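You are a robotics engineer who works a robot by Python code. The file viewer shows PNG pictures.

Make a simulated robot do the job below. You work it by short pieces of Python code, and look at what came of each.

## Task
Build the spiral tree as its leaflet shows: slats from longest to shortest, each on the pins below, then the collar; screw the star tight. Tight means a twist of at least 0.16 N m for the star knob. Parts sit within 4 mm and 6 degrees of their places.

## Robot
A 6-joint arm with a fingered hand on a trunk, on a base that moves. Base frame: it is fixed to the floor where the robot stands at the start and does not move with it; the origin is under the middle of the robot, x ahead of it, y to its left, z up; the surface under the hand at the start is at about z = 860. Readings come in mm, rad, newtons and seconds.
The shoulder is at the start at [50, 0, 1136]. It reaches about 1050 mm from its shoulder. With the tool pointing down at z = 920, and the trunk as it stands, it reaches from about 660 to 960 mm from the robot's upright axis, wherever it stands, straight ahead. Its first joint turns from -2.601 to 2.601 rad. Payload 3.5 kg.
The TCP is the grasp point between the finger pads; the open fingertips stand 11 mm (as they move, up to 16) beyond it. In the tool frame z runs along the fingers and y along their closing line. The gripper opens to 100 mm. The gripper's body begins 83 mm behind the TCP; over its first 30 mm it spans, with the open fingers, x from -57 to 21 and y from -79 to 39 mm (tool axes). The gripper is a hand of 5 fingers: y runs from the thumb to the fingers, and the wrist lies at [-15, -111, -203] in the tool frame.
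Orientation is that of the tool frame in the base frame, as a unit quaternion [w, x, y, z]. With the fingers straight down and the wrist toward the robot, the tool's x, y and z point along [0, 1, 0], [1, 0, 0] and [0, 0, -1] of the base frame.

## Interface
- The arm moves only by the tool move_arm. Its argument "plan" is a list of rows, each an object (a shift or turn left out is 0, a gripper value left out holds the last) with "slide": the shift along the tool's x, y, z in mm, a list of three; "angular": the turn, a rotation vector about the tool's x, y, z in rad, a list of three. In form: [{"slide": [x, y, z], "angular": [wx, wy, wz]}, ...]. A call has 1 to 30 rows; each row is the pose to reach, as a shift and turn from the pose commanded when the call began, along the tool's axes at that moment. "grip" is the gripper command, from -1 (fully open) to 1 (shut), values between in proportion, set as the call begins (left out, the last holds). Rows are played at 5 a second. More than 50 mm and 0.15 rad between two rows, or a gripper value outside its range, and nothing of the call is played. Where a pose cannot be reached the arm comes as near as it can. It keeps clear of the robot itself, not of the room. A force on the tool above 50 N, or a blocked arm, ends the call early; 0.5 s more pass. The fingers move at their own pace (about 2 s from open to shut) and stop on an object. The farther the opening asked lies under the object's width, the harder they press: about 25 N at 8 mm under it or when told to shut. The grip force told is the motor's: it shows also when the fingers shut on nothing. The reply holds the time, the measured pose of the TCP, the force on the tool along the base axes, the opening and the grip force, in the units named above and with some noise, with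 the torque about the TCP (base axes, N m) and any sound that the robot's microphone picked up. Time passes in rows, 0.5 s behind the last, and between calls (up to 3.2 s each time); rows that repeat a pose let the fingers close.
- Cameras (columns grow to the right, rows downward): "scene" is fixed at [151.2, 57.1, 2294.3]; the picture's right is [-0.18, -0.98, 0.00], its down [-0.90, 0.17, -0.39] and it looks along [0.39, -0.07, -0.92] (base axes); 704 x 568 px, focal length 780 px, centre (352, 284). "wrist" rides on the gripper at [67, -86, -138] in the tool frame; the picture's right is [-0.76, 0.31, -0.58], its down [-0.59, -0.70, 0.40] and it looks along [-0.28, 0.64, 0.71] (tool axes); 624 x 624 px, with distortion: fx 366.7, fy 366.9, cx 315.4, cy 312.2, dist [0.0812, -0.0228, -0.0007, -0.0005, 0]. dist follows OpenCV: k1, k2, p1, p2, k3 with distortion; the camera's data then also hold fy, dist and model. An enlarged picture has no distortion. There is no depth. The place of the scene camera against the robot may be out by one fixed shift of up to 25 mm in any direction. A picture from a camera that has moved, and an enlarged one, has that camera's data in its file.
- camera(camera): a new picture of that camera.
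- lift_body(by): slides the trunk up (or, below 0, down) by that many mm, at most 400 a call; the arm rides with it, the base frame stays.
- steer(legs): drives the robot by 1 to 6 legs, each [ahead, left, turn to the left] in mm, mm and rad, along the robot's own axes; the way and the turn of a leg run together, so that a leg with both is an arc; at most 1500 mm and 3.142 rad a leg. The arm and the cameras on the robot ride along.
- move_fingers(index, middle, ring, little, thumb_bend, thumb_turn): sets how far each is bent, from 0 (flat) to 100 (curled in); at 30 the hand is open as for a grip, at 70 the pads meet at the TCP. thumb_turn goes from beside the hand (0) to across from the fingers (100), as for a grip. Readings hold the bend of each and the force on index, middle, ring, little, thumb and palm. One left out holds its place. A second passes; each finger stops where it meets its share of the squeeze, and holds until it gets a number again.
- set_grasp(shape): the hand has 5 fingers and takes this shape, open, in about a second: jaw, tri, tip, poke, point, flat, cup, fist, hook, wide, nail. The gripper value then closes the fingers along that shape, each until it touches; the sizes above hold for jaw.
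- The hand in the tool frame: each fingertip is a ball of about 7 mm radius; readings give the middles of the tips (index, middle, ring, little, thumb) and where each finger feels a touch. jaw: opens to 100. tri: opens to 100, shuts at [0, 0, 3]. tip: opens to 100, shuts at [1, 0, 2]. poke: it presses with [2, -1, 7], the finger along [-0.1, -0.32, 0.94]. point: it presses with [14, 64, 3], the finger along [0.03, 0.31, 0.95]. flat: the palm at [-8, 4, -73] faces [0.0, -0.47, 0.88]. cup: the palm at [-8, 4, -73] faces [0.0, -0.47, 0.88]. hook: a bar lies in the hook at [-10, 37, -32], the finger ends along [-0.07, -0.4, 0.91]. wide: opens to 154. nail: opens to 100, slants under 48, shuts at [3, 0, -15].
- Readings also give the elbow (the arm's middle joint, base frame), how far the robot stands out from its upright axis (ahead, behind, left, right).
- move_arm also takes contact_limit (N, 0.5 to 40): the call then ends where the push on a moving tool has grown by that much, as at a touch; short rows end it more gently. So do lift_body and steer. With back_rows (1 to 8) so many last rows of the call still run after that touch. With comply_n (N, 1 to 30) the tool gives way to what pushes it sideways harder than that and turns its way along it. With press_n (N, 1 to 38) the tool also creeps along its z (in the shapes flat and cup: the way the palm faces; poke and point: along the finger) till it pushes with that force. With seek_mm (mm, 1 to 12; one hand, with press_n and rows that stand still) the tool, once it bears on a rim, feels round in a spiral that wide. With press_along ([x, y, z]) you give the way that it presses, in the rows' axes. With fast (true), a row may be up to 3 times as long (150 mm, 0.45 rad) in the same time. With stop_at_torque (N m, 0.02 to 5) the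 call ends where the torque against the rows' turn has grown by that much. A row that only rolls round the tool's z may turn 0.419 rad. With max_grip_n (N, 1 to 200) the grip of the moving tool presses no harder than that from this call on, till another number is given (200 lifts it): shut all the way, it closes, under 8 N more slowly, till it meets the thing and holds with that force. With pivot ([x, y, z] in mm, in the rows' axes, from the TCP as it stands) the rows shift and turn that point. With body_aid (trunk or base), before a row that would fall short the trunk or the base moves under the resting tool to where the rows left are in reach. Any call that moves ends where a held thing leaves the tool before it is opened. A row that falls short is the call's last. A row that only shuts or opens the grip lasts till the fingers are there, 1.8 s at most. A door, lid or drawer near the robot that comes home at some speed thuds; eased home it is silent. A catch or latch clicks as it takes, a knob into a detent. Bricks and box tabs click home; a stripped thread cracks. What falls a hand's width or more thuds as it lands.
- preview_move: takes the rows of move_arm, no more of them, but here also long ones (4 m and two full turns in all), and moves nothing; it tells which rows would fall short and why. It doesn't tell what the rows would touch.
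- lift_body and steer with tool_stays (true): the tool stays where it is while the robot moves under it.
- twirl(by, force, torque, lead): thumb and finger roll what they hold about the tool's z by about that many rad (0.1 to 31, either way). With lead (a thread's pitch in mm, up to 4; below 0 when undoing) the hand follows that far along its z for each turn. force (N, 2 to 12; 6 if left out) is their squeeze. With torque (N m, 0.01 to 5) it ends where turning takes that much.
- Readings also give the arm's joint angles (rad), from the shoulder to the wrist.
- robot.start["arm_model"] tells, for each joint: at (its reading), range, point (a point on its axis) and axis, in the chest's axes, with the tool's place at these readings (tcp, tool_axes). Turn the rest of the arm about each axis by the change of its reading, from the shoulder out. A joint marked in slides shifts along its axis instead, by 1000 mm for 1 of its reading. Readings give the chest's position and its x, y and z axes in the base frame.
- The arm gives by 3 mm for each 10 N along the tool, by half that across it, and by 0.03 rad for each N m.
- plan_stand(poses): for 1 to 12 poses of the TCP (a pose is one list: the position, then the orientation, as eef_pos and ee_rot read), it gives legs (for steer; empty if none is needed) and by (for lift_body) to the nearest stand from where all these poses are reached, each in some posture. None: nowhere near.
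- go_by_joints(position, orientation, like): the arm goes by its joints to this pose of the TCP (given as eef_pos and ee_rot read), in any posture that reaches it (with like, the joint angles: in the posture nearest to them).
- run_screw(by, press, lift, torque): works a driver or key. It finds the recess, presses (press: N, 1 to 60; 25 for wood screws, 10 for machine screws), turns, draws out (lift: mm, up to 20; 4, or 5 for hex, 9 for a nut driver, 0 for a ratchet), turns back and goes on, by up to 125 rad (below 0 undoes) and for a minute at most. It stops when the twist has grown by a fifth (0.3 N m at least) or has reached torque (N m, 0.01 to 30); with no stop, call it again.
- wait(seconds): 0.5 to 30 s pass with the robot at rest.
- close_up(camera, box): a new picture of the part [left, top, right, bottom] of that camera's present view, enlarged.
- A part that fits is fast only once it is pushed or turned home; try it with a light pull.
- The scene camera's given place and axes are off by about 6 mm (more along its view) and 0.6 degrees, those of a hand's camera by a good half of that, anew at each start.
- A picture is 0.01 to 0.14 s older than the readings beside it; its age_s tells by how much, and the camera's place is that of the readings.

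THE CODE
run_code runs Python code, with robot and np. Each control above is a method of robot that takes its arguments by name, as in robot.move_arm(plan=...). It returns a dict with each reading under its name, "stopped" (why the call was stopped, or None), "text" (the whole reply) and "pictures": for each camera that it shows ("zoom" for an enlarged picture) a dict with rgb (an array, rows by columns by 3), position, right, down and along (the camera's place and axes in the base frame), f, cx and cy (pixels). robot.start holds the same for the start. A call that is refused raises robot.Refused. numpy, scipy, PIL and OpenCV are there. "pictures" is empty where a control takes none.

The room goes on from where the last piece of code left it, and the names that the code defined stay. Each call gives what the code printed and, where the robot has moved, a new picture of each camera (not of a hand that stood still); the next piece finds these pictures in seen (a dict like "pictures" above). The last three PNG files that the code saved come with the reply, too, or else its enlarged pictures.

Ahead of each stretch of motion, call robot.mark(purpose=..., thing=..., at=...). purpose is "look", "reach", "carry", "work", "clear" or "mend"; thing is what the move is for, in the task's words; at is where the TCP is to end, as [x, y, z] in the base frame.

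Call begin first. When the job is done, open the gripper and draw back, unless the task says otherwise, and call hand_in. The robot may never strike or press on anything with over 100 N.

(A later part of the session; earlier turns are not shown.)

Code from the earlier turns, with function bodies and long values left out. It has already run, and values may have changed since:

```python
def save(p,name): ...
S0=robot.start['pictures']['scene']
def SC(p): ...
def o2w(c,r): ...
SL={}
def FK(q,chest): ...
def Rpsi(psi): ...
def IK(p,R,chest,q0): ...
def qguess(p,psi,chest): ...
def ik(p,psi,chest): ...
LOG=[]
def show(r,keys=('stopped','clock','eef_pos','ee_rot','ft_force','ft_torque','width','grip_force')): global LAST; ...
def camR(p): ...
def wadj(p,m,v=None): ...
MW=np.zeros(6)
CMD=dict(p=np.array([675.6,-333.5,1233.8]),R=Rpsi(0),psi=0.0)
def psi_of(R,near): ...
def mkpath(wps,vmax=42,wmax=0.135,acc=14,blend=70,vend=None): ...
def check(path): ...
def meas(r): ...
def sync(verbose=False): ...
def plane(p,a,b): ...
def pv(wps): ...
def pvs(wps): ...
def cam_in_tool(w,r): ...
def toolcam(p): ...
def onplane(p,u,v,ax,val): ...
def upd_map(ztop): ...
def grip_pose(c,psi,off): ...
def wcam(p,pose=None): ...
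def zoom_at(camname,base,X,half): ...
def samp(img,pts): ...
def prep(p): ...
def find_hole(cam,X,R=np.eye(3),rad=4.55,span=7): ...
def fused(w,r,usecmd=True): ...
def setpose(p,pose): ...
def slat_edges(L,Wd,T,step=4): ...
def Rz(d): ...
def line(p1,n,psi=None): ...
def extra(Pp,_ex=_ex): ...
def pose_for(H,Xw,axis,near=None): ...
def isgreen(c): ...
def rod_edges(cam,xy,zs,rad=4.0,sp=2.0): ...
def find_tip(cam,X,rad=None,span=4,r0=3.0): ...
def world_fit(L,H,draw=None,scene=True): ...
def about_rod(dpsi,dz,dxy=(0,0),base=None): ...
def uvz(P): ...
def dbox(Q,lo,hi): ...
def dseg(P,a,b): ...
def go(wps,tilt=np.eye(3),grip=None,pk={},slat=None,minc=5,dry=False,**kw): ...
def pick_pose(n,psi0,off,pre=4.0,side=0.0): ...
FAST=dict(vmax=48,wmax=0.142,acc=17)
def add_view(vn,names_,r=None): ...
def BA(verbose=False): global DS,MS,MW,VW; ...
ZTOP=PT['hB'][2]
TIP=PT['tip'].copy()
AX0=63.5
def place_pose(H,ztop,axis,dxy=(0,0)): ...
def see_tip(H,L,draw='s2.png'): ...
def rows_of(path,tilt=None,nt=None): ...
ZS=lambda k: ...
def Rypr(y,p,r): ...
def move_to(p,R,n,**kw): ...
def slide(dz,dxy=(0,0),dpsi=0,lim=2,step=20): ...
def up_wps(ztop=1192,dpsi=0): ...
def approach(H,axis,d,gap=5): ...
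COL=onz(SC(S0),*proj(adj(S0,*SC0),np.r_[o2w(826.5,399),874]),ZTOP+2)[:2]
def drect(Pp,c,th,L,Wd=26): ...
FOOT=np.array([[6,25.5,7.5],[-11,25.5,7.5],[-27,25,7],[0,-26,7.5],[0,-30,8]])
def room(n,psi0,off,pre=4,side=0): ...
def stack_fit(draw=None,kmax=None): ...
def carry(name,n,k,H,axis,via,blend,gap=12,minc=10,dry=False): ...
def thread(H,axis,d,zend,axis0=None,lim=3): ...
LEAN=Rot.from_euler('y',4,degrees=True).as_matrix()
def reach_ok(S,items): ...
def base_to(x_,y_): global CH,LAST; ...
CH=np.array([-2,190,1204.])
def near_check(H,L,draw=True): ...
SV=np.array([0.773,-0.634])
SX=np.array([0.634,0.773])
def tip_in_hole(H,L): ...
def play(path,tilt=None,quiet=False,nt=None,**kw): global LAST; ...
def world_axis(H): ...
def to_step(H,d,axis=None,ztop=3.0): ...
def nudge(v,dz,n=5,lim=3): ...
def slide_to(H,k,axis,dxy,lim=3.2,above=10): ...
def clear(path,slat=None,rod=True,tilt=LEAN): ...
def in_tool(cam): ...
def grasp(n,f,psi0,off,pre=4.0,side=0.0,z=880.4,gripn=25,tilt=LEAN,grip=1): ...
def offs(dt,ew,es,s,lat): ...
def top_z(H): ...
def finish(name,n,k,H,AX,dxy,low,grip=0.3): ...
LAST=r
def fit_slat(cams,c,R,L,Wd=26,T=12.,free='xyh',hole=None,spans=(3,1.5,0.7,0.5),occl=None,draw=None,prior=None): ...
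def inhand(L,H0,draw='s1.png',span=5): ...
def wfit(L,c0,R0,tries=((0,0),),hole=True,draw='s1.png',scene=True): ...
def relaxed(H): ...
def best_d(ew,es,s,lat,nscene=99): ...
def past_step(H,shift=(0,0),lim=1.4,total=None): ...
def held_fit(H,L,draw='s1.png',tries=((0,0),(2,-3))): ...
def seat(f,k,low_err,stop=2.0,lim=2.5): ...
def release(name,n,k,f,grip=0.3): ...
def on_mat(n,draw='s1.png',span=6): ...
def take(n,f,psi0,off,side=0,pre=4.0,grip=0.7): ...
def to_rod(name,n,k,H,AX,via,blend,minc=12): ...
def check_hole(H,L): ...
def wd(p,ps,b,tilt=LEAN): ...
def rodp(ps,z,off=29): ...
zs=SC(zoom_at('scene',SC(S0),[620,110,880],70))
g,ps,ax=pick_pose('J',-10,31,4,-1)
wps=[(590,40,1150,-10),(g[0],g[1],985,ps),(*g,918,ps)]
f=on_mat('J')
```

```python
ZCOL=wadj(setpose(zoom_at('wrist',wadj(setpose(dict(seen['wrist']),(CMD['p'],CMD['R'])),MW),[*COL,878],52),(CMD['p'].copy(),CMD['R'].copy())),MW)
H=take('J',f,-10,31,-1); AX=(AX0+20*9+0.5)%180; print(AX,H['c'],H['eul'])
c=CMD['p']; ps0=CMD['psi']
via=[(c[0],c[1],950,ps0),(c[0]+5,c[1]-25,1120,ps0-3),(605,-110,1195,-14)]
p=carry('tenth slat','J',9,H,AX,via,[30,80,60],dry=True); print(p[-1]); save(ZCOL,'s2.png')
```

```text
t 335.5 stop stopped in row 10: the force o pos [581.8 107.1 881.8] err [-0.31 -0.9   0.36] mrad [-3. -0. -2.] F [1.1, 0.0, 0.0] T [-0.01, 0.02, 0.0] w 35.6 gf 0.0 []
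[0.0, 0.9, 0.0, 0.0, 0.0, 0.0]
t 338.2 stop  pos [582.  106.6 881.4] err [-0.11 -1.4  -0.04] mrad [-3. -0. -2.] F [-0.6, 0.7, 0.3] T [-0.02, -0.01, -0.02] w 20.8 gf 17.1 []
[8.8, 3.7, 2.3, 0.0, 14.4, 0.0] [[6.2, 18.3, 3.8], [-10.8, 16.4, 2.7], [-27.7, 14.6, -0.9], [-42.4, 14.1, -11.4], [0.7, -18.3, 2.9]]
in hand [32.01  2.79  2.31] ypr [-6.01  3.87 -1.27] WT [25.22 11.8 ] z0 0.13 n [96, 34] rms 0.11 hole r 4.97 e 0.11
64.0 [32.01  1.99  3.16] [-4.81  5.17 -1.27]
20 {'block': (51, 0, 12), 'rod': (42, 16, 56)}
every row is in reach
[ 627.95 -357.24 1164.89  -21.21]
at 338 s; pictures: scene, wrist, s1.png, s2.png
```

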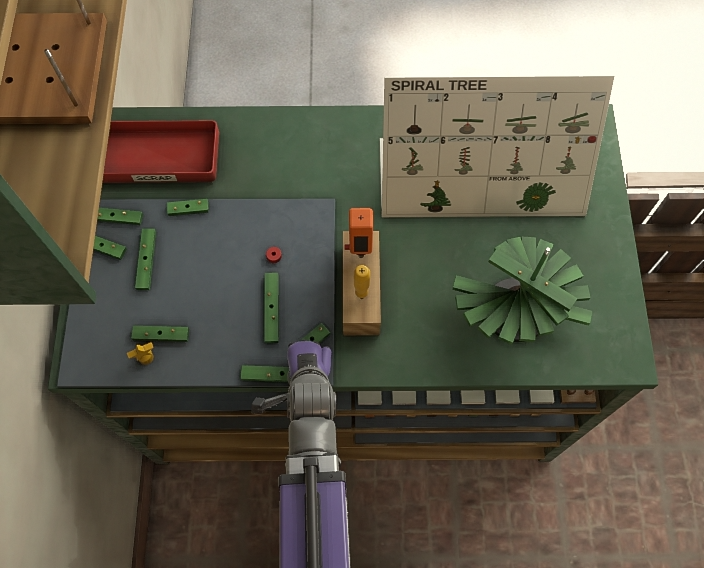

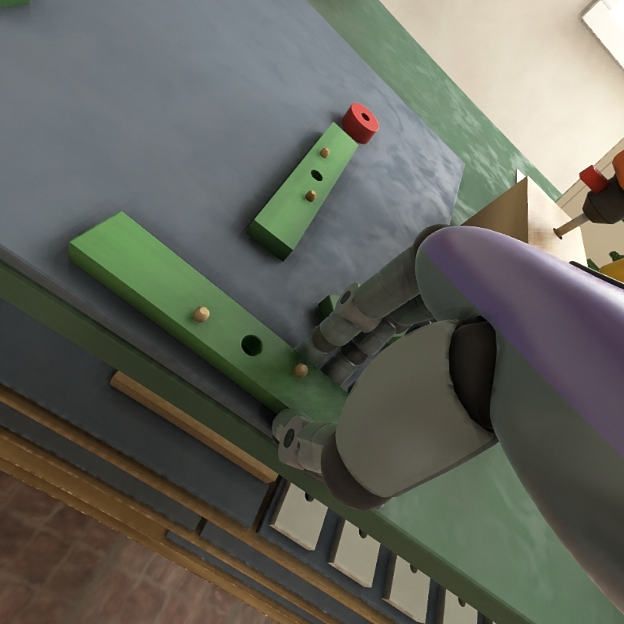

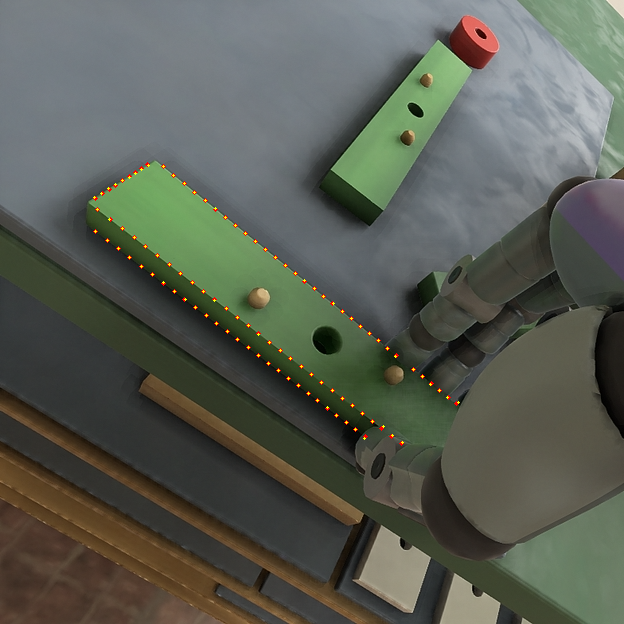

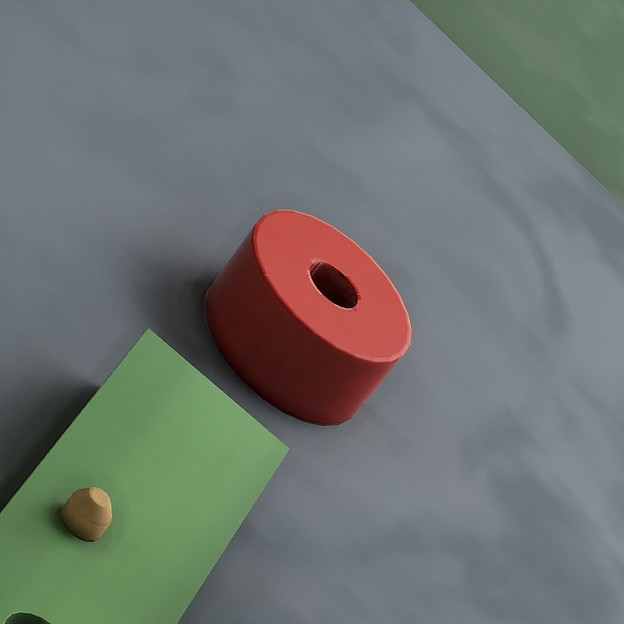

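```python
H=to_rod('tenth slat','J',9,H,AX,via,[30,80,60]); print(top_z(H),H['off'],H['eul'])
```

```text
20 {'block': (51, 0, 12), 'rod': (42, 16, 56)}
t 343.3 stop  pos [ 628.6 -357.6 1166.6] err [ 0.65 -0.36  1.71] mrad [-0.  0.  5.] F [-0.7, -0.2, -0.4] T [-0.02, -0.03, 0.02] w 19.5 gf 14.7 []
[8.0, 3.0, 2.3, 0.1, 13.3, 0.0] [[6.2, 18.3, 3.8], [-9.8, 17.4, 3.5], [-28.0, 16.2, -0.6], [-42.4, 14.1, -11.4], [0.7, -18.3, 2.9]]
in hand [31.86  2.07  2.6 ] ypr [-4.71  4.18 -0.9 ] WT [25.08 11.81] z0 0.26 n [95, 34] rms 0.14 hole r 4.76 e 0.15
hole-rod: commanded frame [ 0.11 -0.02] side by wrist 0.86 (rod -0.81) | scene [0.62 0.95] side 1.13 [83] heading 64.42 [64.07 -0.69  0.67] s [0.59 0.81]
scene fit left out
d [-0.42 -0.31] true offset [0.53 0.29]
Traceback (most recent call last):
  File "code114", line 1, in <module>
    H=to_rod('tenth slat','J',9,H,AX,via,[30,80,60]); print(top_z(H),H['off'],H['eul'])
  File "code98", line 9, in to_rod
    assert H['e']<0.15 and H['rms']<0.3 and np.linalg.norm(ew)<5
           ^^^^^^^^^^^^^^^^^^^^^^^^^^^^^^^^^^^^^^^^^^^^^^^^^^^^^
AssertionError
at 343 s; pictures: scene, wrist, 870_zoom.png, 871_zoom.png, 872_zoom.png
```

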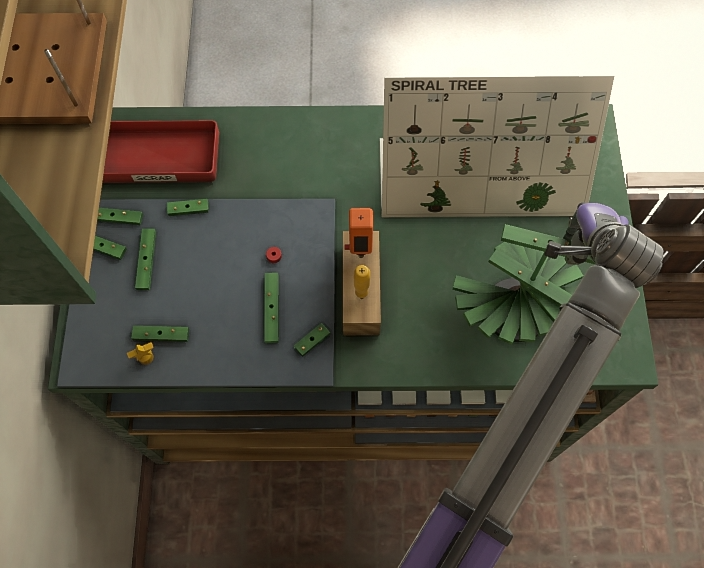

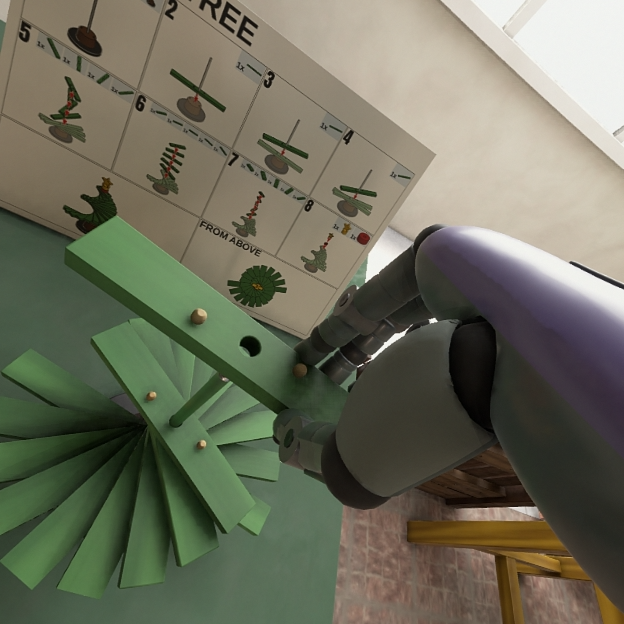

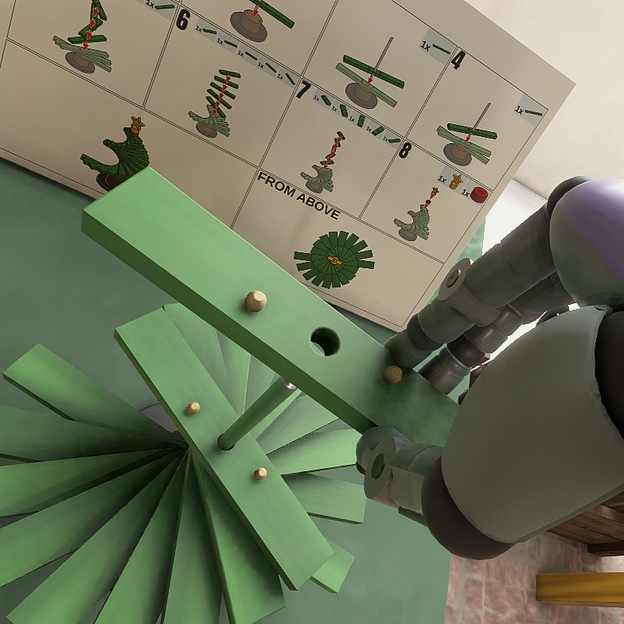

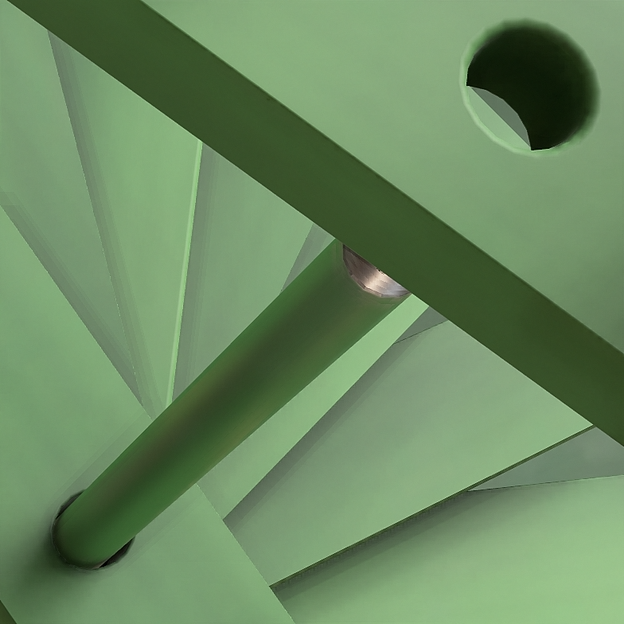

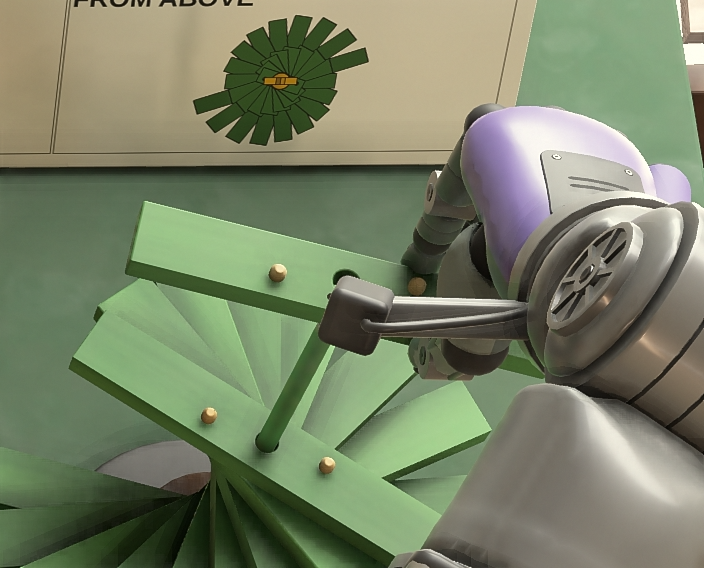

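```python
DPRI=[np.array([-0.3,-0.5])]
def best_d(ew,es,s,lat,nscene=99):
    A=[[1/0.6,0],[0,1/0.6]]; b=list(DPRI[0]/0.6)
    if not np.isnan(lat): A.append(s/0.3); b.append(lat/0.3)
    if nscene>=25 and np.linalg.norm(ew-es-DPRI[0])<1.8: A+=[SX/0.35,SV/0.6]; b+=[(ew-es)@SX/0.35,(ew-es)@SV/0.6]
    else: print('scene fit left out')
    d=np.linalg.lstsq(np.array(A),np.array(b),rcond=None)[0]; print('d',d,'true offset',ew-d); return d
def onto(H,L,AX):
    H,ew,es,s,lat,fs=near_check(H,L,draw=False); d=best_d(ew,es,s,lat,fs['n'][0])
    assert H['e']<0.25 and H['rms']<0.3 and np.linalg.norm(ew)<5
    r=to_step(H,d,AX); print(r['finger forces']); assert not r['stopped']
    return check_hole(H,L)
def to_rod(name,n,k,H,AX,via,blend,minc=12):
    carry(name,n,k,H,AX,via,blend,minc=minc); return onto(H,SL[n]['L'],AX)
H=onto(H,154,AX); print(top_z(H),H['off'],H['eul'])
```

```text
in hand [31.87  2.08  2.62] ypr [-4.72  4.2  -0.9 ] WT [25.08 11.81] z0 0.26 n [95, 34] rms 0.14 hole r 4.78 e 0.16
hole-rod: commanded frame [ 0.13 -0.01] side by wrist 0.88 (rod -0.81) | scene [0.63 0.94] side 1.13 [82] heading 64.42 [64.07 -0.67  0.66] s [0.59 0.81]
d [-0.44 -0.76] true offset [0.57 0.75]
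t 345.5 stop  pos [ 627.4 -356.5 1144.4] err [0.05 1.47 0.49] mrad [6. 5. 3.] F [-0.4, 0.1, 0.2] T [-0.01, 0.03, 0.01] w 19.5 gf 13.4 []
[7.7, 2.4, 1.8, 0.0, 11.9, 0.0]
in hand [32.25  2.71  3.2 ] ypr [-5.9   5.11 -0.8 ] WT [25.14 11.83] z0 0.30 n [95, 32] rms 0.15 hole r 4.93 e 0.07
tip seen [ 0.6  -0.92] side -0.37 rod -0.31 top-tip [-0.31  0.33  2.44] bottom-tip [-0.52  0.14 -9.56] ypr [62.84  1.23  0.49] scene top-rod [-0.17 -0.41] [73] s [0.6 0.8]
top at 2.4 offset [-0.29 -0.05]
2.4359092571132805 [-0.29 -0.05] [-5.9   5.11 -0.8 ]
at 345 s; pictures: scene, wrist, s1.png
```

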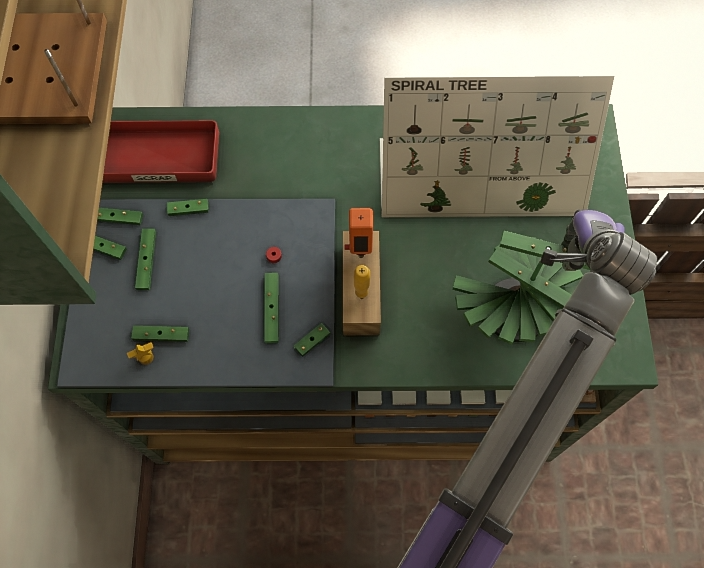

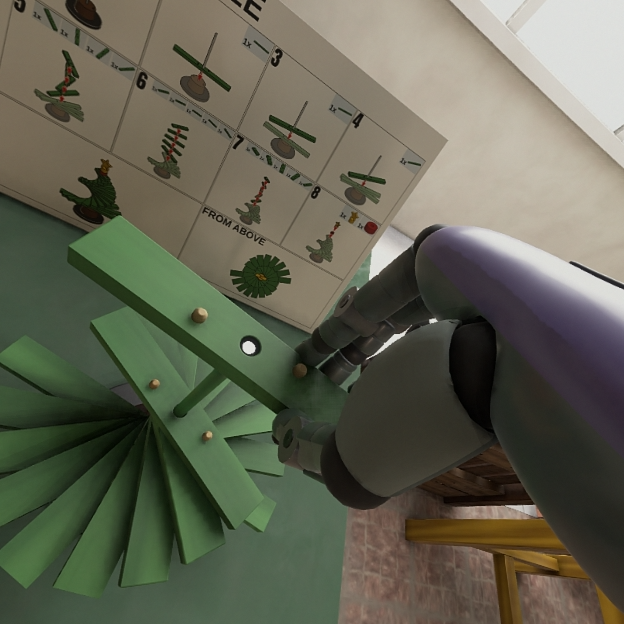

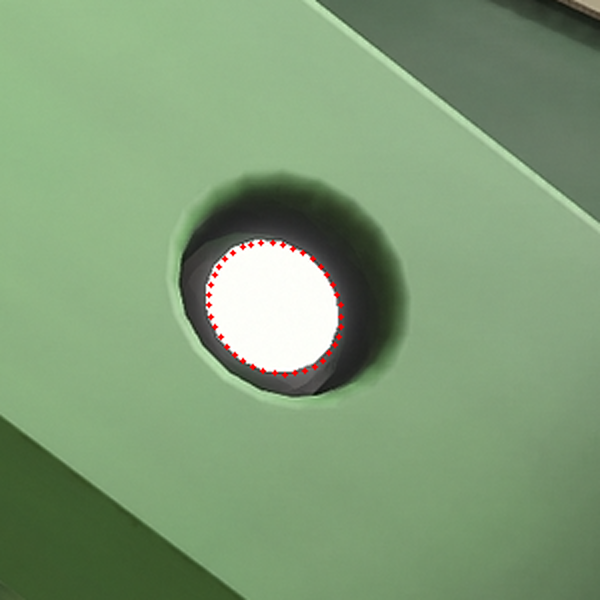

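```python
r=past_step(H,-1.0*H['off']); print(r['stopped'],r['finger forces'])
H=check_hole(H,154); print(H['eul'])
if top_z(H)<-0.5 and not r['stopped']:
    f=finish('tenth slat','J',9,H,AX,-0.8*H['off'],0.7)
```

```text
t 347.3 stop  pos [ 627.9 -357.9 1140.1] err [0.26 0.02 0.23] mrad [6. 5. 3.] F [0.1, 0.4, -0.3] T [0.0, -0.02, 0.03] w 19.5 gf 12.4 []
None [7.8, 2.5, 2.4, 0.0, 12.8, 0.0]
in hand [32.06  2.12  3.08] ypr [-5.05  4.95 -0.82] WT [25.13 11.82] z0 0.29 n [95, 32] rms 0.14 hole r 5.08 e 0.07
tip seen [ 0.12 -0.36] side -0.21 rod -0.16 top-tip [-0.16 -0.15 -1.49] bottom-tip [ -0.33  -0.32 -13.49] ypr [63.69  1.06  0.4 ] scene top-rod [ 0.02 -0.75] [75] s [0.6 0.8]
top at -1.5 offset [-0.13 -0.48]
[-5.05  4.95 -0.82]
t 351.9 stop  pos [ 628.9 -355.7 1041.9] err [ 1.    1.92 -0.48] mrad [ 6.  5. -3.] F [-0.8, 0.5, -1.0] T [0.01, -0.04, -0.02] w 19.5 gf 13.9 []
wrist [   0.18   -0.43 1041.14] [64.18  0.68  0.21] [91, 38] 0.12 scene: [0.16 0.09] 63.91 [67]
d [-0.09 -0.45] true offset [0.27 0.02]
heading error 0.5, lower 0.7
t 353.7 stop  pos [ 628.1 -357.1 1035.6] err [0.64 0.43 0.86] mrad [0. 4. 2.] F [0.1, -0.3, 0.0] T [-0.05, -0.01, -0.03] w 19.4 gf 13.0 []
wrist [   0.16   -0.33 1033.74] [63.47  0.18  0.14] [96, 38] 0.13 scene: [ 0.2  -0.36] 63.32 [70]
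d [-0.02 -0.04] true offset [ 0.18 -0.28]
t 355.8 stop  pos [ 627.5 -357.4 1035.9] err [ 0.04  0.13 -0.64] mrad [3. 3. 2.] F [0.3, -0.2, 0.5] T [0.01, 0.0, 0.0] w 33.0 gf 0.0 []
wrist [   0.03   -0.3  1031.72] [63.98 -0.2  -1.53] [105, 43] 0.13 scene: [-0.81  0.34] 63.54 [69]
seat error z 0.2 heading 0.5
at 356 s; pictures: scene, wrist, s1.png
```

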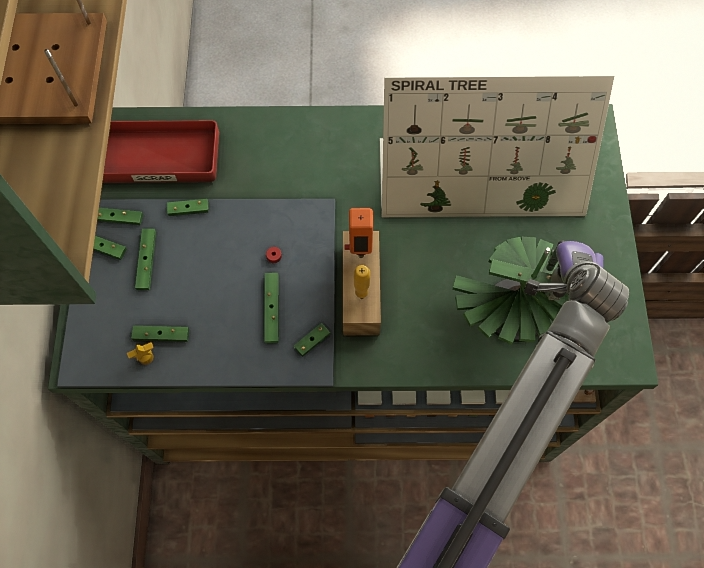

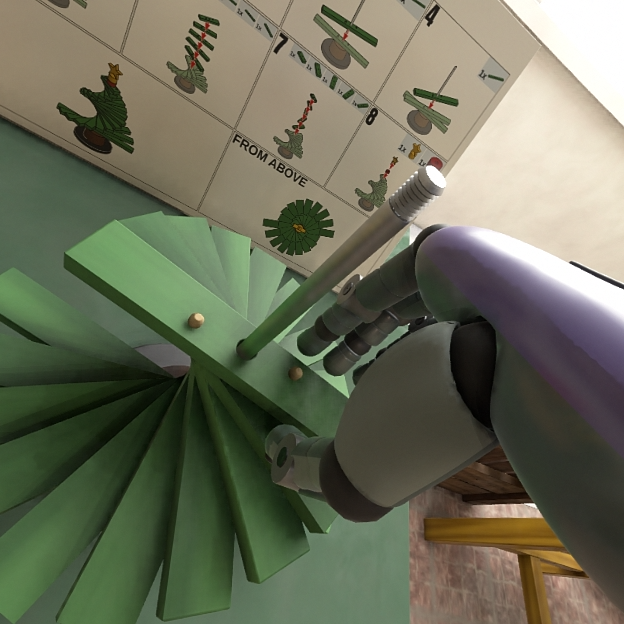

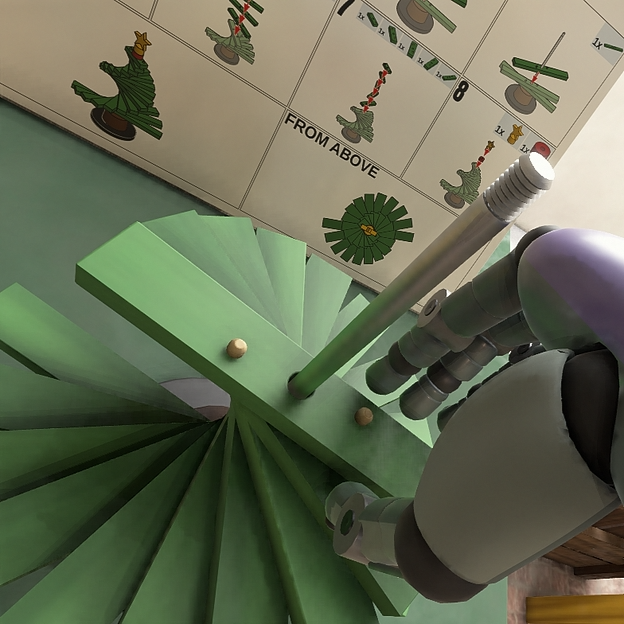

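```python
g,ps,ax=pick_pose('K',-98,30)
robot.mark(purpose='reach',thing='eleventh slat',at=[float(g[0]),float(g[1]),880.4])
wps=up_wps(1188,0)+[(680,70,1160,-80),(g[0],g[1],1000,ps),(*g,918,ps)]
r=go(wps,tilt=LEAN,pk=dict(blend=[15,50,100,50],**FAST),minc=5)
f=on_mat('K'); print(f['ok'])
```

```text
20 rows; clearance {'rod': (12, 0, 14)}
t 361.0 stop  pos [694.4 145.7 917.6] err [-1.84  0.43 -0.4 ] mrad [ 0. -0.  0.] F [0.0, -0.5, 0.9] T [-0.01, 0.0, 0.04] w 33.0 gf 0.0 []
K moved [ 0.62 -0.74] -0.18 hole r 4.60 e 0.02 [97, 44] rms 0.13 W 25.95
True
at 361 s; pictures: scene, wrist, s1.png
```

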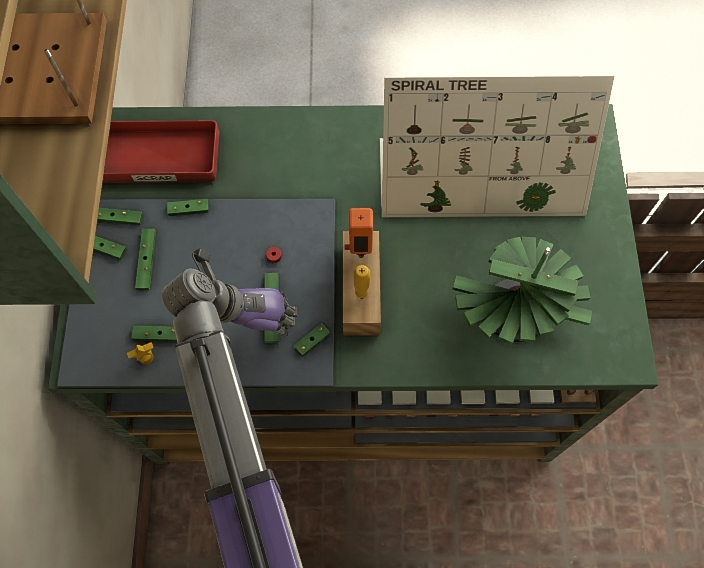

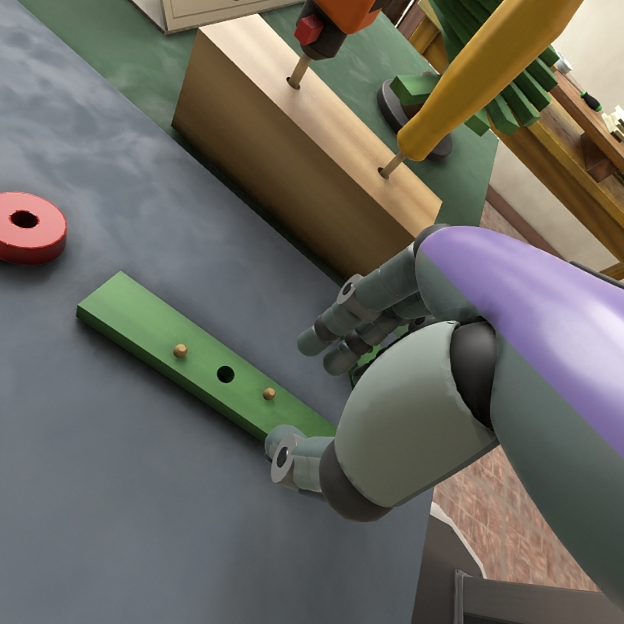

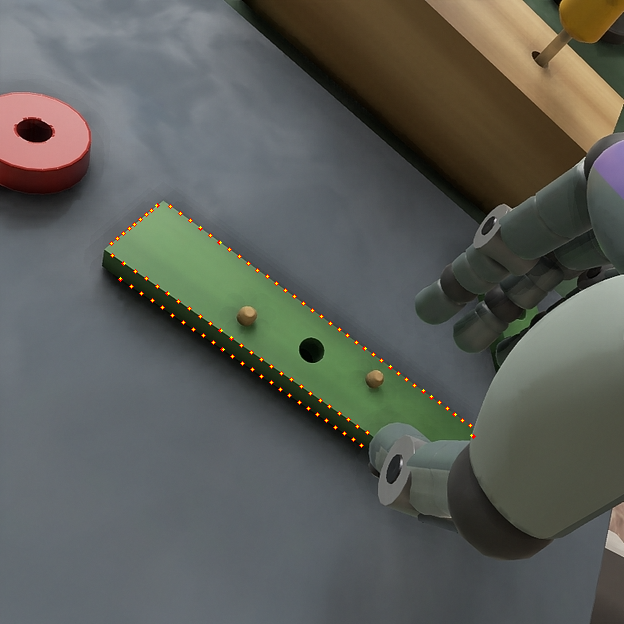

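```python
print(LAST['fingertips'])
H=take('K',f,-98,30); AX=(AX0+20*10+0.3)%180; print(AX,H['c'],H['eul'])
c=CMD['p']; ps0=CMD['psi']
via=[(c[0],c[1],950,ps0),(c[0]-8,c[1]-10,1130,ps0+10),(655,-110,1200,-40)]
p=carry('eleventh slat','K',10,H,AX,via,[30,80,60],dry=True); print(p[-1])
```

```text
[[6.7, 24.3, 4.3], [-11.3, 24.3, 3.7], [-28.3, 25.3, 0.8], [-43.3, 27.1, -10.9], [-0.5, -26.3, 3.3]]
t 364.0 stop stopped in row 10: the force o pos [696.7 144.7 881.8] err [-0.18  0.08  0.46] mrad [-2.  2.  5.] F [0.3, -0.7, 0.1] T [0.01, -0.03, 0.03] w 33.3 gf 0.1 []
[0.0, 0.7, 0.0, 0.1, 0.0, 0.0]
t 366.8 stop  pos [696.7 144.7 881.7] err [-0.18  0.08  0.36] mrad [ 2. -0.  5.] F [0.2, -0.2, 0.6] T [0.03, 0.01, 0.02] w 19.3 gf 14.1 []
[9.8, 1.9, 2.6, 0.1, 14.5, 0.0] [[7.3, 16.0, 4.4], [-10.7, 16.3, 2.7], [-28.3, 15.3, 0.8], [-42.5, 12.7, -10.8], [0.2, -20.1, 3.2]]
in hand [29.35 -0.52  2.1 ] ypr [-3.21  3.9   0.04] WT [25.96 11.95] z0 0.11 n [85, 33] rms 0.03 hole r 4.60 e 0.02
83.80000000000001 [29.35 -1.32  2.95] [-2.01  5.2   0.04]
21 {'cab': (54, 5, 19), 'rod': (41, 17, 56)}
every row is in reach
[ 640.59 -357.48 1164.91   -4.2 ]
at 367 s; pictures: scene, wrist, s1.png
```

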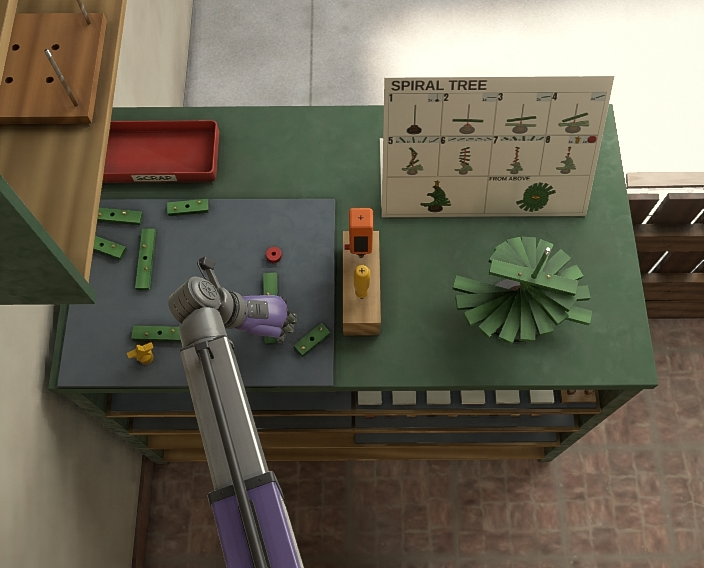

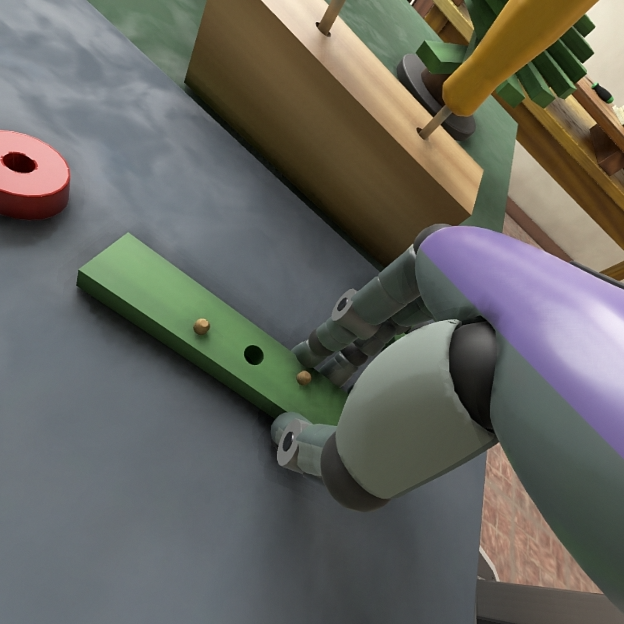

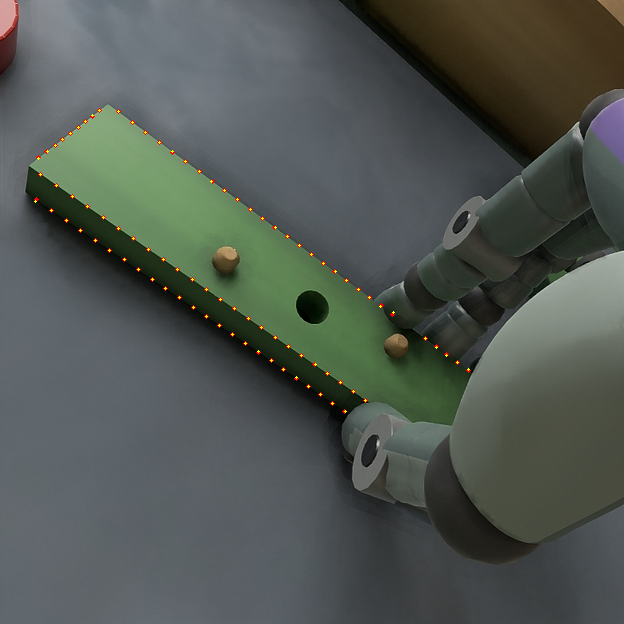

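```python
H=to_rod('eleventh slat','K',10,H,AX,via,[30,80,60]); print(top_z(H),H['off'],H['eul'])
```

```text
21 {'cab': (54, 5, 19), 'rod': (41, 17, 56)}
t 372.1 stop  pos [ 641.5 -357.9 1164.9] err [ 0.91 -0.42 -0.01] mrad [-2. -5. -3.] F [1.4, 0.1, -0.1] T [-0.02, 0.0, 0.05] w 19.6 gf 14.5 []
[9.3, 2.1, 2.4, 0.0, 13.8, 0.0] [[5.0, 14.8, 3.7], [-10.7, 16.3, 2.7], [-27.7, 14.1, 0.7], [-42.5, 12.7, -10.8], [0.2, -20.1, 3.2]]
in hand [29.49 -0.35  2.61] ypr [-3.24  4.6   0.26] WT [25.96 11.96] z0 0.25 n [87, 31] rms 0.05 hole r 4.63 e 0.02
hole-rod: commanded frame [1.08 0.24] side by wrist 0.66 (rod -0.05) | scene [1.12 0.75] side 1.11 [95] heading 82.56 [82.57 -0.3   0.63] s [0.36 0.93]
d [-0.12 -0.23] true offset [1.2  0.47]
t 374.1 stop  pos [ 640.  -357.4 1144.9] err [-0.03  0.59  1.02] mrad [-1.  3. -5.] F [-1.3, 0.3, -0.3] T [0.03, 0.01, -0.01] w 19.8 gf 15.7 []
[10.0, 2.3, 2.4, 0.1, 14.7, 0.1]
in hand [29.5   0.4   2.81] ypr [-4.72  4.96  0.04] WT [25.96 11.95] z0 0.26 n [86, 32] rms 0.12 hole r 4.62 e 0.03
tip seen [ 0.28 -0.68] side -0.54 rod -0.56 top-tip [0.35 0.44 2.8 ] bottom-tip [ 0.29  0.3  -9.2 ] ypr [82.32  0.67  0.19] scene top-rod [0.59 0.65] [94] s [0.34 0.94]
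top at 2.8 offset [0.4  0.37]
2.8011527545540957 [0.4  0.37] [-4.72  4.96  0.04]
at 374 s; pictures: scene, wrist, s1.png
```

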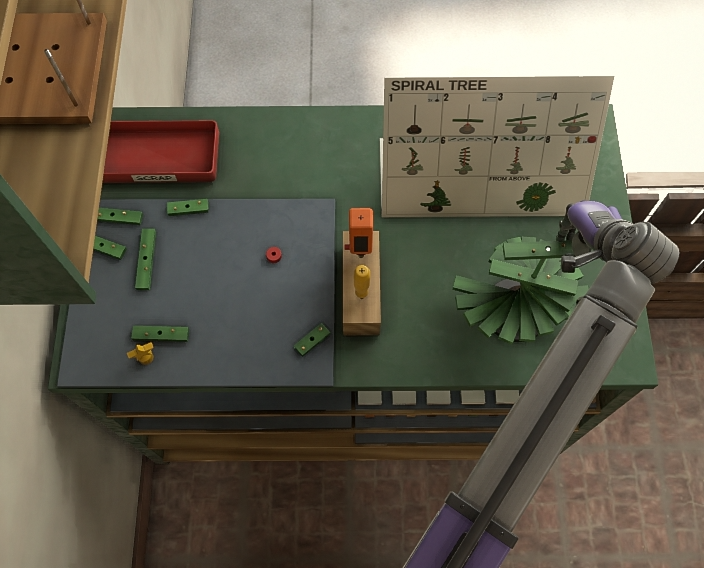

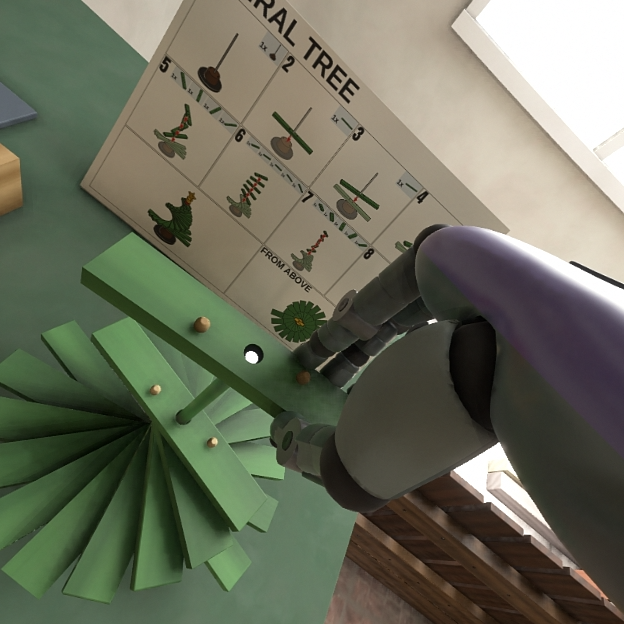

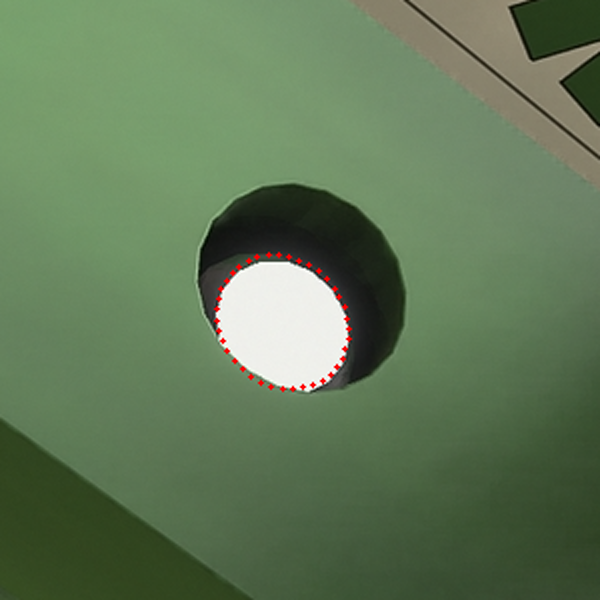

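```python
r=past_step(H,-1.15*H['off']); print(r['stopped'],r['finger forces'])
H=check_hole(H,142); print(H['eul'])
if top_z(H)<-0.5 and not r['stopped']:
    f=finish('eleventh slat','K',10,H,AX,-0.8*H['off'],0.4)
```

```text
t 376.2 stop  pos [ 639.8 -358.6 1139.6] err [ 0.23 -0.19  0.12] mrad [-1.  3. -5.] F [0.5, -1.2, 0.0] T [0.01, 0.01, 0.01] w 20.0 gf 14.9 []
None [9.7, 2.2, 2.4, 0.0, 14.3, 0.0]
in hand [29.4   0.16  2.79] ypr [-4.47  4.92 -0.17] WT [25.97 11.96] z0 0.26 n [89, 34] rms 0.13 hole r 4.66 e 0.03
tip seen [-0.12 -0.84] side -0.83 rod -0.53 top-tip [ 0.05  0.08 -1.59] bottom-tip [  0.04  -0.06 -13.59] ypr [82.58  0.63 -0.04] scene top-rod [ 0.08 -0.02] [92] s [0.34 0.94]
top at -1.6 offset [ 0.07 -0.04]
[-4.47  4.92 -0.17]
t 380.2 stop  pos [ 639.9 -357.8 1054.5] err [-0.26  0.61  0.41] mrad [ 0.  6. -8.] F [0.5, 0.9, 0.7] T [0.02, 0.01, -0.04] w 19.0 gf 14.5 []
wrist [  -0.01   -0.83 1053.4 ] [83.61  0.56 -0.11] [83, 35] 0.13 scene: [-0.31 -0.32] 83.39 [98]
d [ 0.06 -0.35] true offset [-0.07 -0.48]
heading error -0.0, lower 0.4
t 382.0 stop  pos [ 640.7 -357.1 1046.7] err [0.48 0.93 0.51] mrad [0. 6. 4.] F [-0.9, -0.2, -0.5] T [0.05, 0.02, 0.04] w 16.2 gf 7.6 []
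wrist [  -0.01   -0.67 1045.31] [85.62  1.26  0.63] [82, 35] 0.13 scene: [-0.31 -0.14] 85.87 [93]
d [ 0.06 -0.39] true offset [-0.07 -0.28]
t 384.3 stop  pos [ 639.3 -357.6 1048.3] err [-0.92  0.43  0.31] mrad [0. 6. 4.] F [-0.6, 0.5, -0.6] T [0.0, 0.01, 0.01] w 35.8 gf 0.1 []
wrist [   0.09   -0.78 1043.35] [86.12  0.01 -0.02] [92, 44] 0.01 scene: [-0.42 -0.43] 86.29 [99]
seat error z -0.1 heading 2.6
at 384 s; pictures: scene, wrist, s1.png
```

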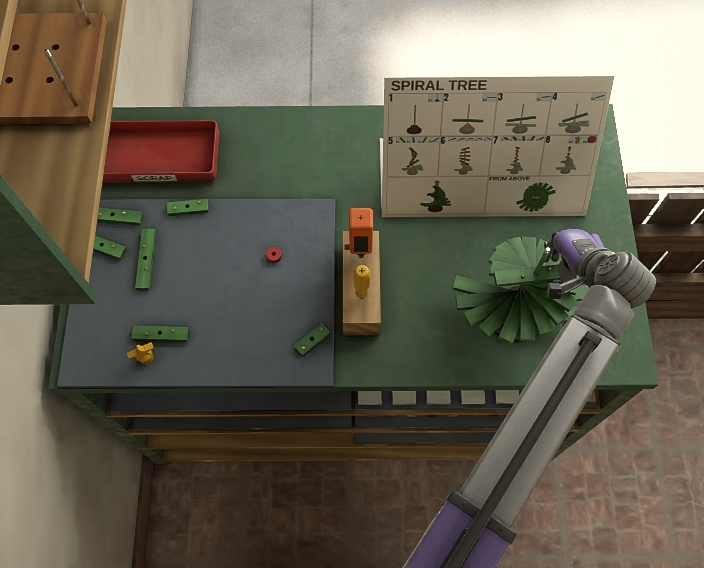

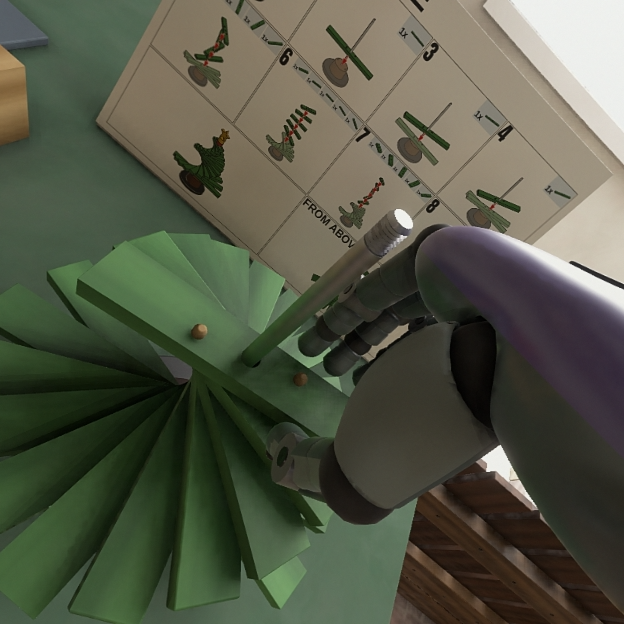

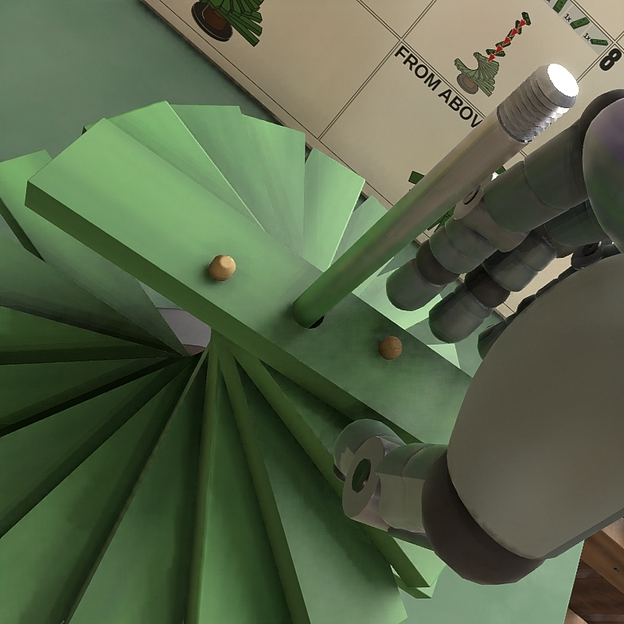

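```python
stack_fit('s1.png')
print([ (l['clock'],l['finger forces']) for l in LOG[-4:]])
pose=(CMD['p'].copy(),CMD['R'].copy())
zf=wadj(setpose(robot.close_up(camera='wrist',box=[0,170,440,610])['pictures']['zoom'],pose),MW)
for k in (6,7,8,9,10):
    fs=fit_slat([zf],[*(TIP[:2]+[0,-0.5]),ZS(k)],Rz(AX0+20*k+1),262-12*k,26,12,free='h',spans=(3,1.5,.7,.5)); print(k,round((fs['th']-AX0-20*k+90)%180-90,1),fs['n'],fs['rms'])
```

```text
heading errors [0.2, 1.0, 0.1, -0.6, 0.7, 0.8, 0.2, 1.0, 0.6, 2.6, 3.1] top slat off [-0.37 -0.3 ] rod tip [0.16 0.07]
[(376.2, [9.7, 2.2, 2.4, 0.0, 14.3, 0.0]), (380.2, [10.2, 1.6, 2.6, 0.0, 14.3, 0.1]), (382.0, [8.4, 1.9, 0.4, 0.1, 10.8, 0.0]), (384.3, [0.0, 0.0, 0.0, 0.1, 0.0, 0.0])]
6 -0.1 [53] 1.26420721503456
7 1.0 [100] 0.9132239521128116
8 0.4 [89] 0.5338844753180462
9 2.1 [66] 0.9522794060382125
10 2.6 [90] 0.1398737193028135
at 384 s; pictures: s1.png
```

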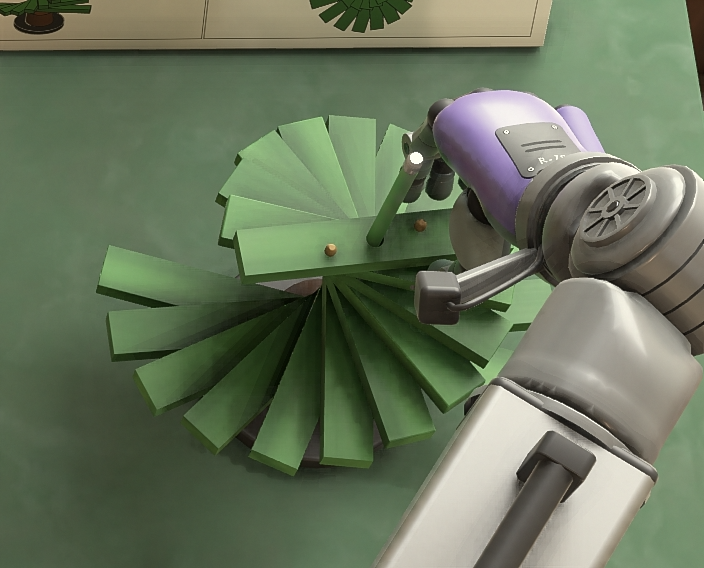

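```python
picks=dict(L=(80,30),M=(-17,30),N=(-12,28),O=(-31,26),P=(-4,24),Q=(31,20))
for b in [(60,150),(85,150),(85,180),(70,180),(100,170)]:
    out=[]
    for n,(p0,off) in picks.items():
        g,ps,_=pick_pose(n,p0,off); out.append((n,round(wd([*g,881],ps,b)),round(wd([*g,975],ps,b))))
    print(b,out,[ (ps,round(wd(rodp(ps,1165),ps,b)),round(wd(rodp(ps,z_),ps,b))) for ps,z_ in((15,1057),(-142,1069),(-122,1081),(-102,1093),(-62,1117))])
for n,(p0,off) in picks.items(): print(n,room(n,p0,off), room(n,p0-180 if p0>0 else p0+180,off))
```

```text
(60, 150) [('L', 826, 818), ('M', 800, 791), ('N', 523, 509), ('O', 760, 751), ('P', 766, 757), ('Q', 522, 508)] [(15, 733, 716), (-142, 707, 691), (-122, 667, 651), (-102, 634, 620), (-62, 613, 602)]
(85, 150) [('L', 802, 793), ('M', 776, 767), ('N', 500, 486), ('O', 738, 728), ('P', 742, 732), ('Q', 499, 485)] [(15, 718, 701), (-142, 686, 670), (-122, 646, 631), (-102, 615, 600), (-62, 596, 585)]
(85, 180) [('L', 799, 790), ('M', 767, 758), ('N', 491, 476), ('O', 725, 716), ('P', 739, 730), ('Q', 511, 497)] [(15, 742, 726), (-142, 703, 687), (-122, 663, 648), (-102, 633, 618), (-62, 617, 606)]
(70, 180) [('L', 813, 805), ('M', 781, 772), ('N', 505, 491), ('O', 739, 730), ('P', 754, 745), ('Q', 524, 510)] [(15, 750, 734), (-142, 715, 699), (-122, 675, 660), (-102, 644, 630), (-62, 627, 616)]
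(100, 170) [('L', 785, 776), ('M', 756, 747), ('N', 480, 465), ('O', 716, 706), ('P', 725, 716), ('Q', 493, 479)] [(15, 725, 709), (-142, 685, 669), (-122, 646, 630), (-102, 616, 600), (-62, 600, 589)]
L (array([902.2, 370.1]), np.float64(84.2), {}, {}) (array([843.1, 380.2]), np.float64(-95.8), {}, {'wall': (25, 0, 19)})
M (array([973.4, 405.5]), np.float64(-13.2), {}, {'wall': (59, 0, 20)}) (array([991.2, 462.8]), np.float64(166.8), {}, {'wall': (4, 0, 19)})
N (array([703.8, 331.2]), np.float64(-7.8), {}, {'star': (19, 0, 6)}) (array([715.3, 386. ]), np.float64(172.2), {}, {'star': (-26, 0, 10)})
O (array([903.8, 436.9]), np.float64(-27.3), {}, {'wall': (21, 0, 20)}) (array([930.8, 481.3]), np.float64(152.7), {}, {'wall': (13, 0, 12)})
P (array([973.1, 257.6]), np.float64(0.2), {}, {}) (array([976.2, 305.5]), np.float64(180.2), {}, {})
Q (array([657.1,  56.9]), np.float64(35.3), {}, {'orange': (56, 0, 12), 'yellow': (12, 0, 15), 'block': (11, 0, 7)}) (array([636.4,  91. ]), np.float64(-144.7), {}, {'block': (56, 0, 11)})
at 384 s; pictures: none, as the robot has not moved
```

```python
def pv_from(b,wps,tilt=LEAN):
    sh=np.array([CH[0]-b[0],CH[1]-b[1],0,0]); path=np.array(wps,float)+sh
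    return robot.preview_move(plan=rows_of(path,tilt,1)[0])['text'].split('\n')[0][:110]
print(CH)
for b in [(85,150),(85,100),(80,50)]:
    for z in (1205,1165,1140,1100,1057):
        res=[]
        for ps in (5,10,14,18,22):
            t=pv_from(b,[(650,-250,1190,-10),(*rodp(ps,z),ps)]); res.append('ok' if t.startswith('every') else 'x')
        print(b,z,res)
```

```text
[ -58.1  149.3 1203.6]
(85, 150) 1205 ['ok', 'ok', 'ok', 'x', 'x']
(85, 150) 1165 ['ok', 'ok', 'ok', 'x', 'x']
(85, 150) 1140 ['ok', 'ok', 'ok', 'x', 'x']
(85, 150) 1100 ['ok', 'ok', 'ok', 'ok', 'x']
(85, 150) 1057 ['ok', 'ok', 'ok', 'ok', 'x']
(85, 100) 1205 ['ok', 'ok', 'ok', 'x', 'x']
(85, 100) 1165 ['ok', 'ok', 'ok', 'ok', 'x']
(85, 100) 1140 ['ok', 'ok', 'ok', 'ok', 'x']
(85, 100) 1100 ['ok', 'ok', 'ok', 'ok', 'x']
(85, 100) 1057 ['ok', 'ok', 'ok', 'ok', 'ok']
(80, 50) 1205 ['ok', 'ok', 'ok', 'ok', 'x']
(80, 50) 1165 ['ok', 'ok', 'ok', 'ok', 'x']
(80, 50) 1140 ['ok', 'ok', 'ok', 'ok', 'ok']
(80, 50) 1100 ['ok', 'ok', 'ok', 'ok', 'ok']
(80, 50) 1057 ['ok', 'ok', 'ok', 'ok', 'ok']
at 384 s; pictures: scene, wrist
```

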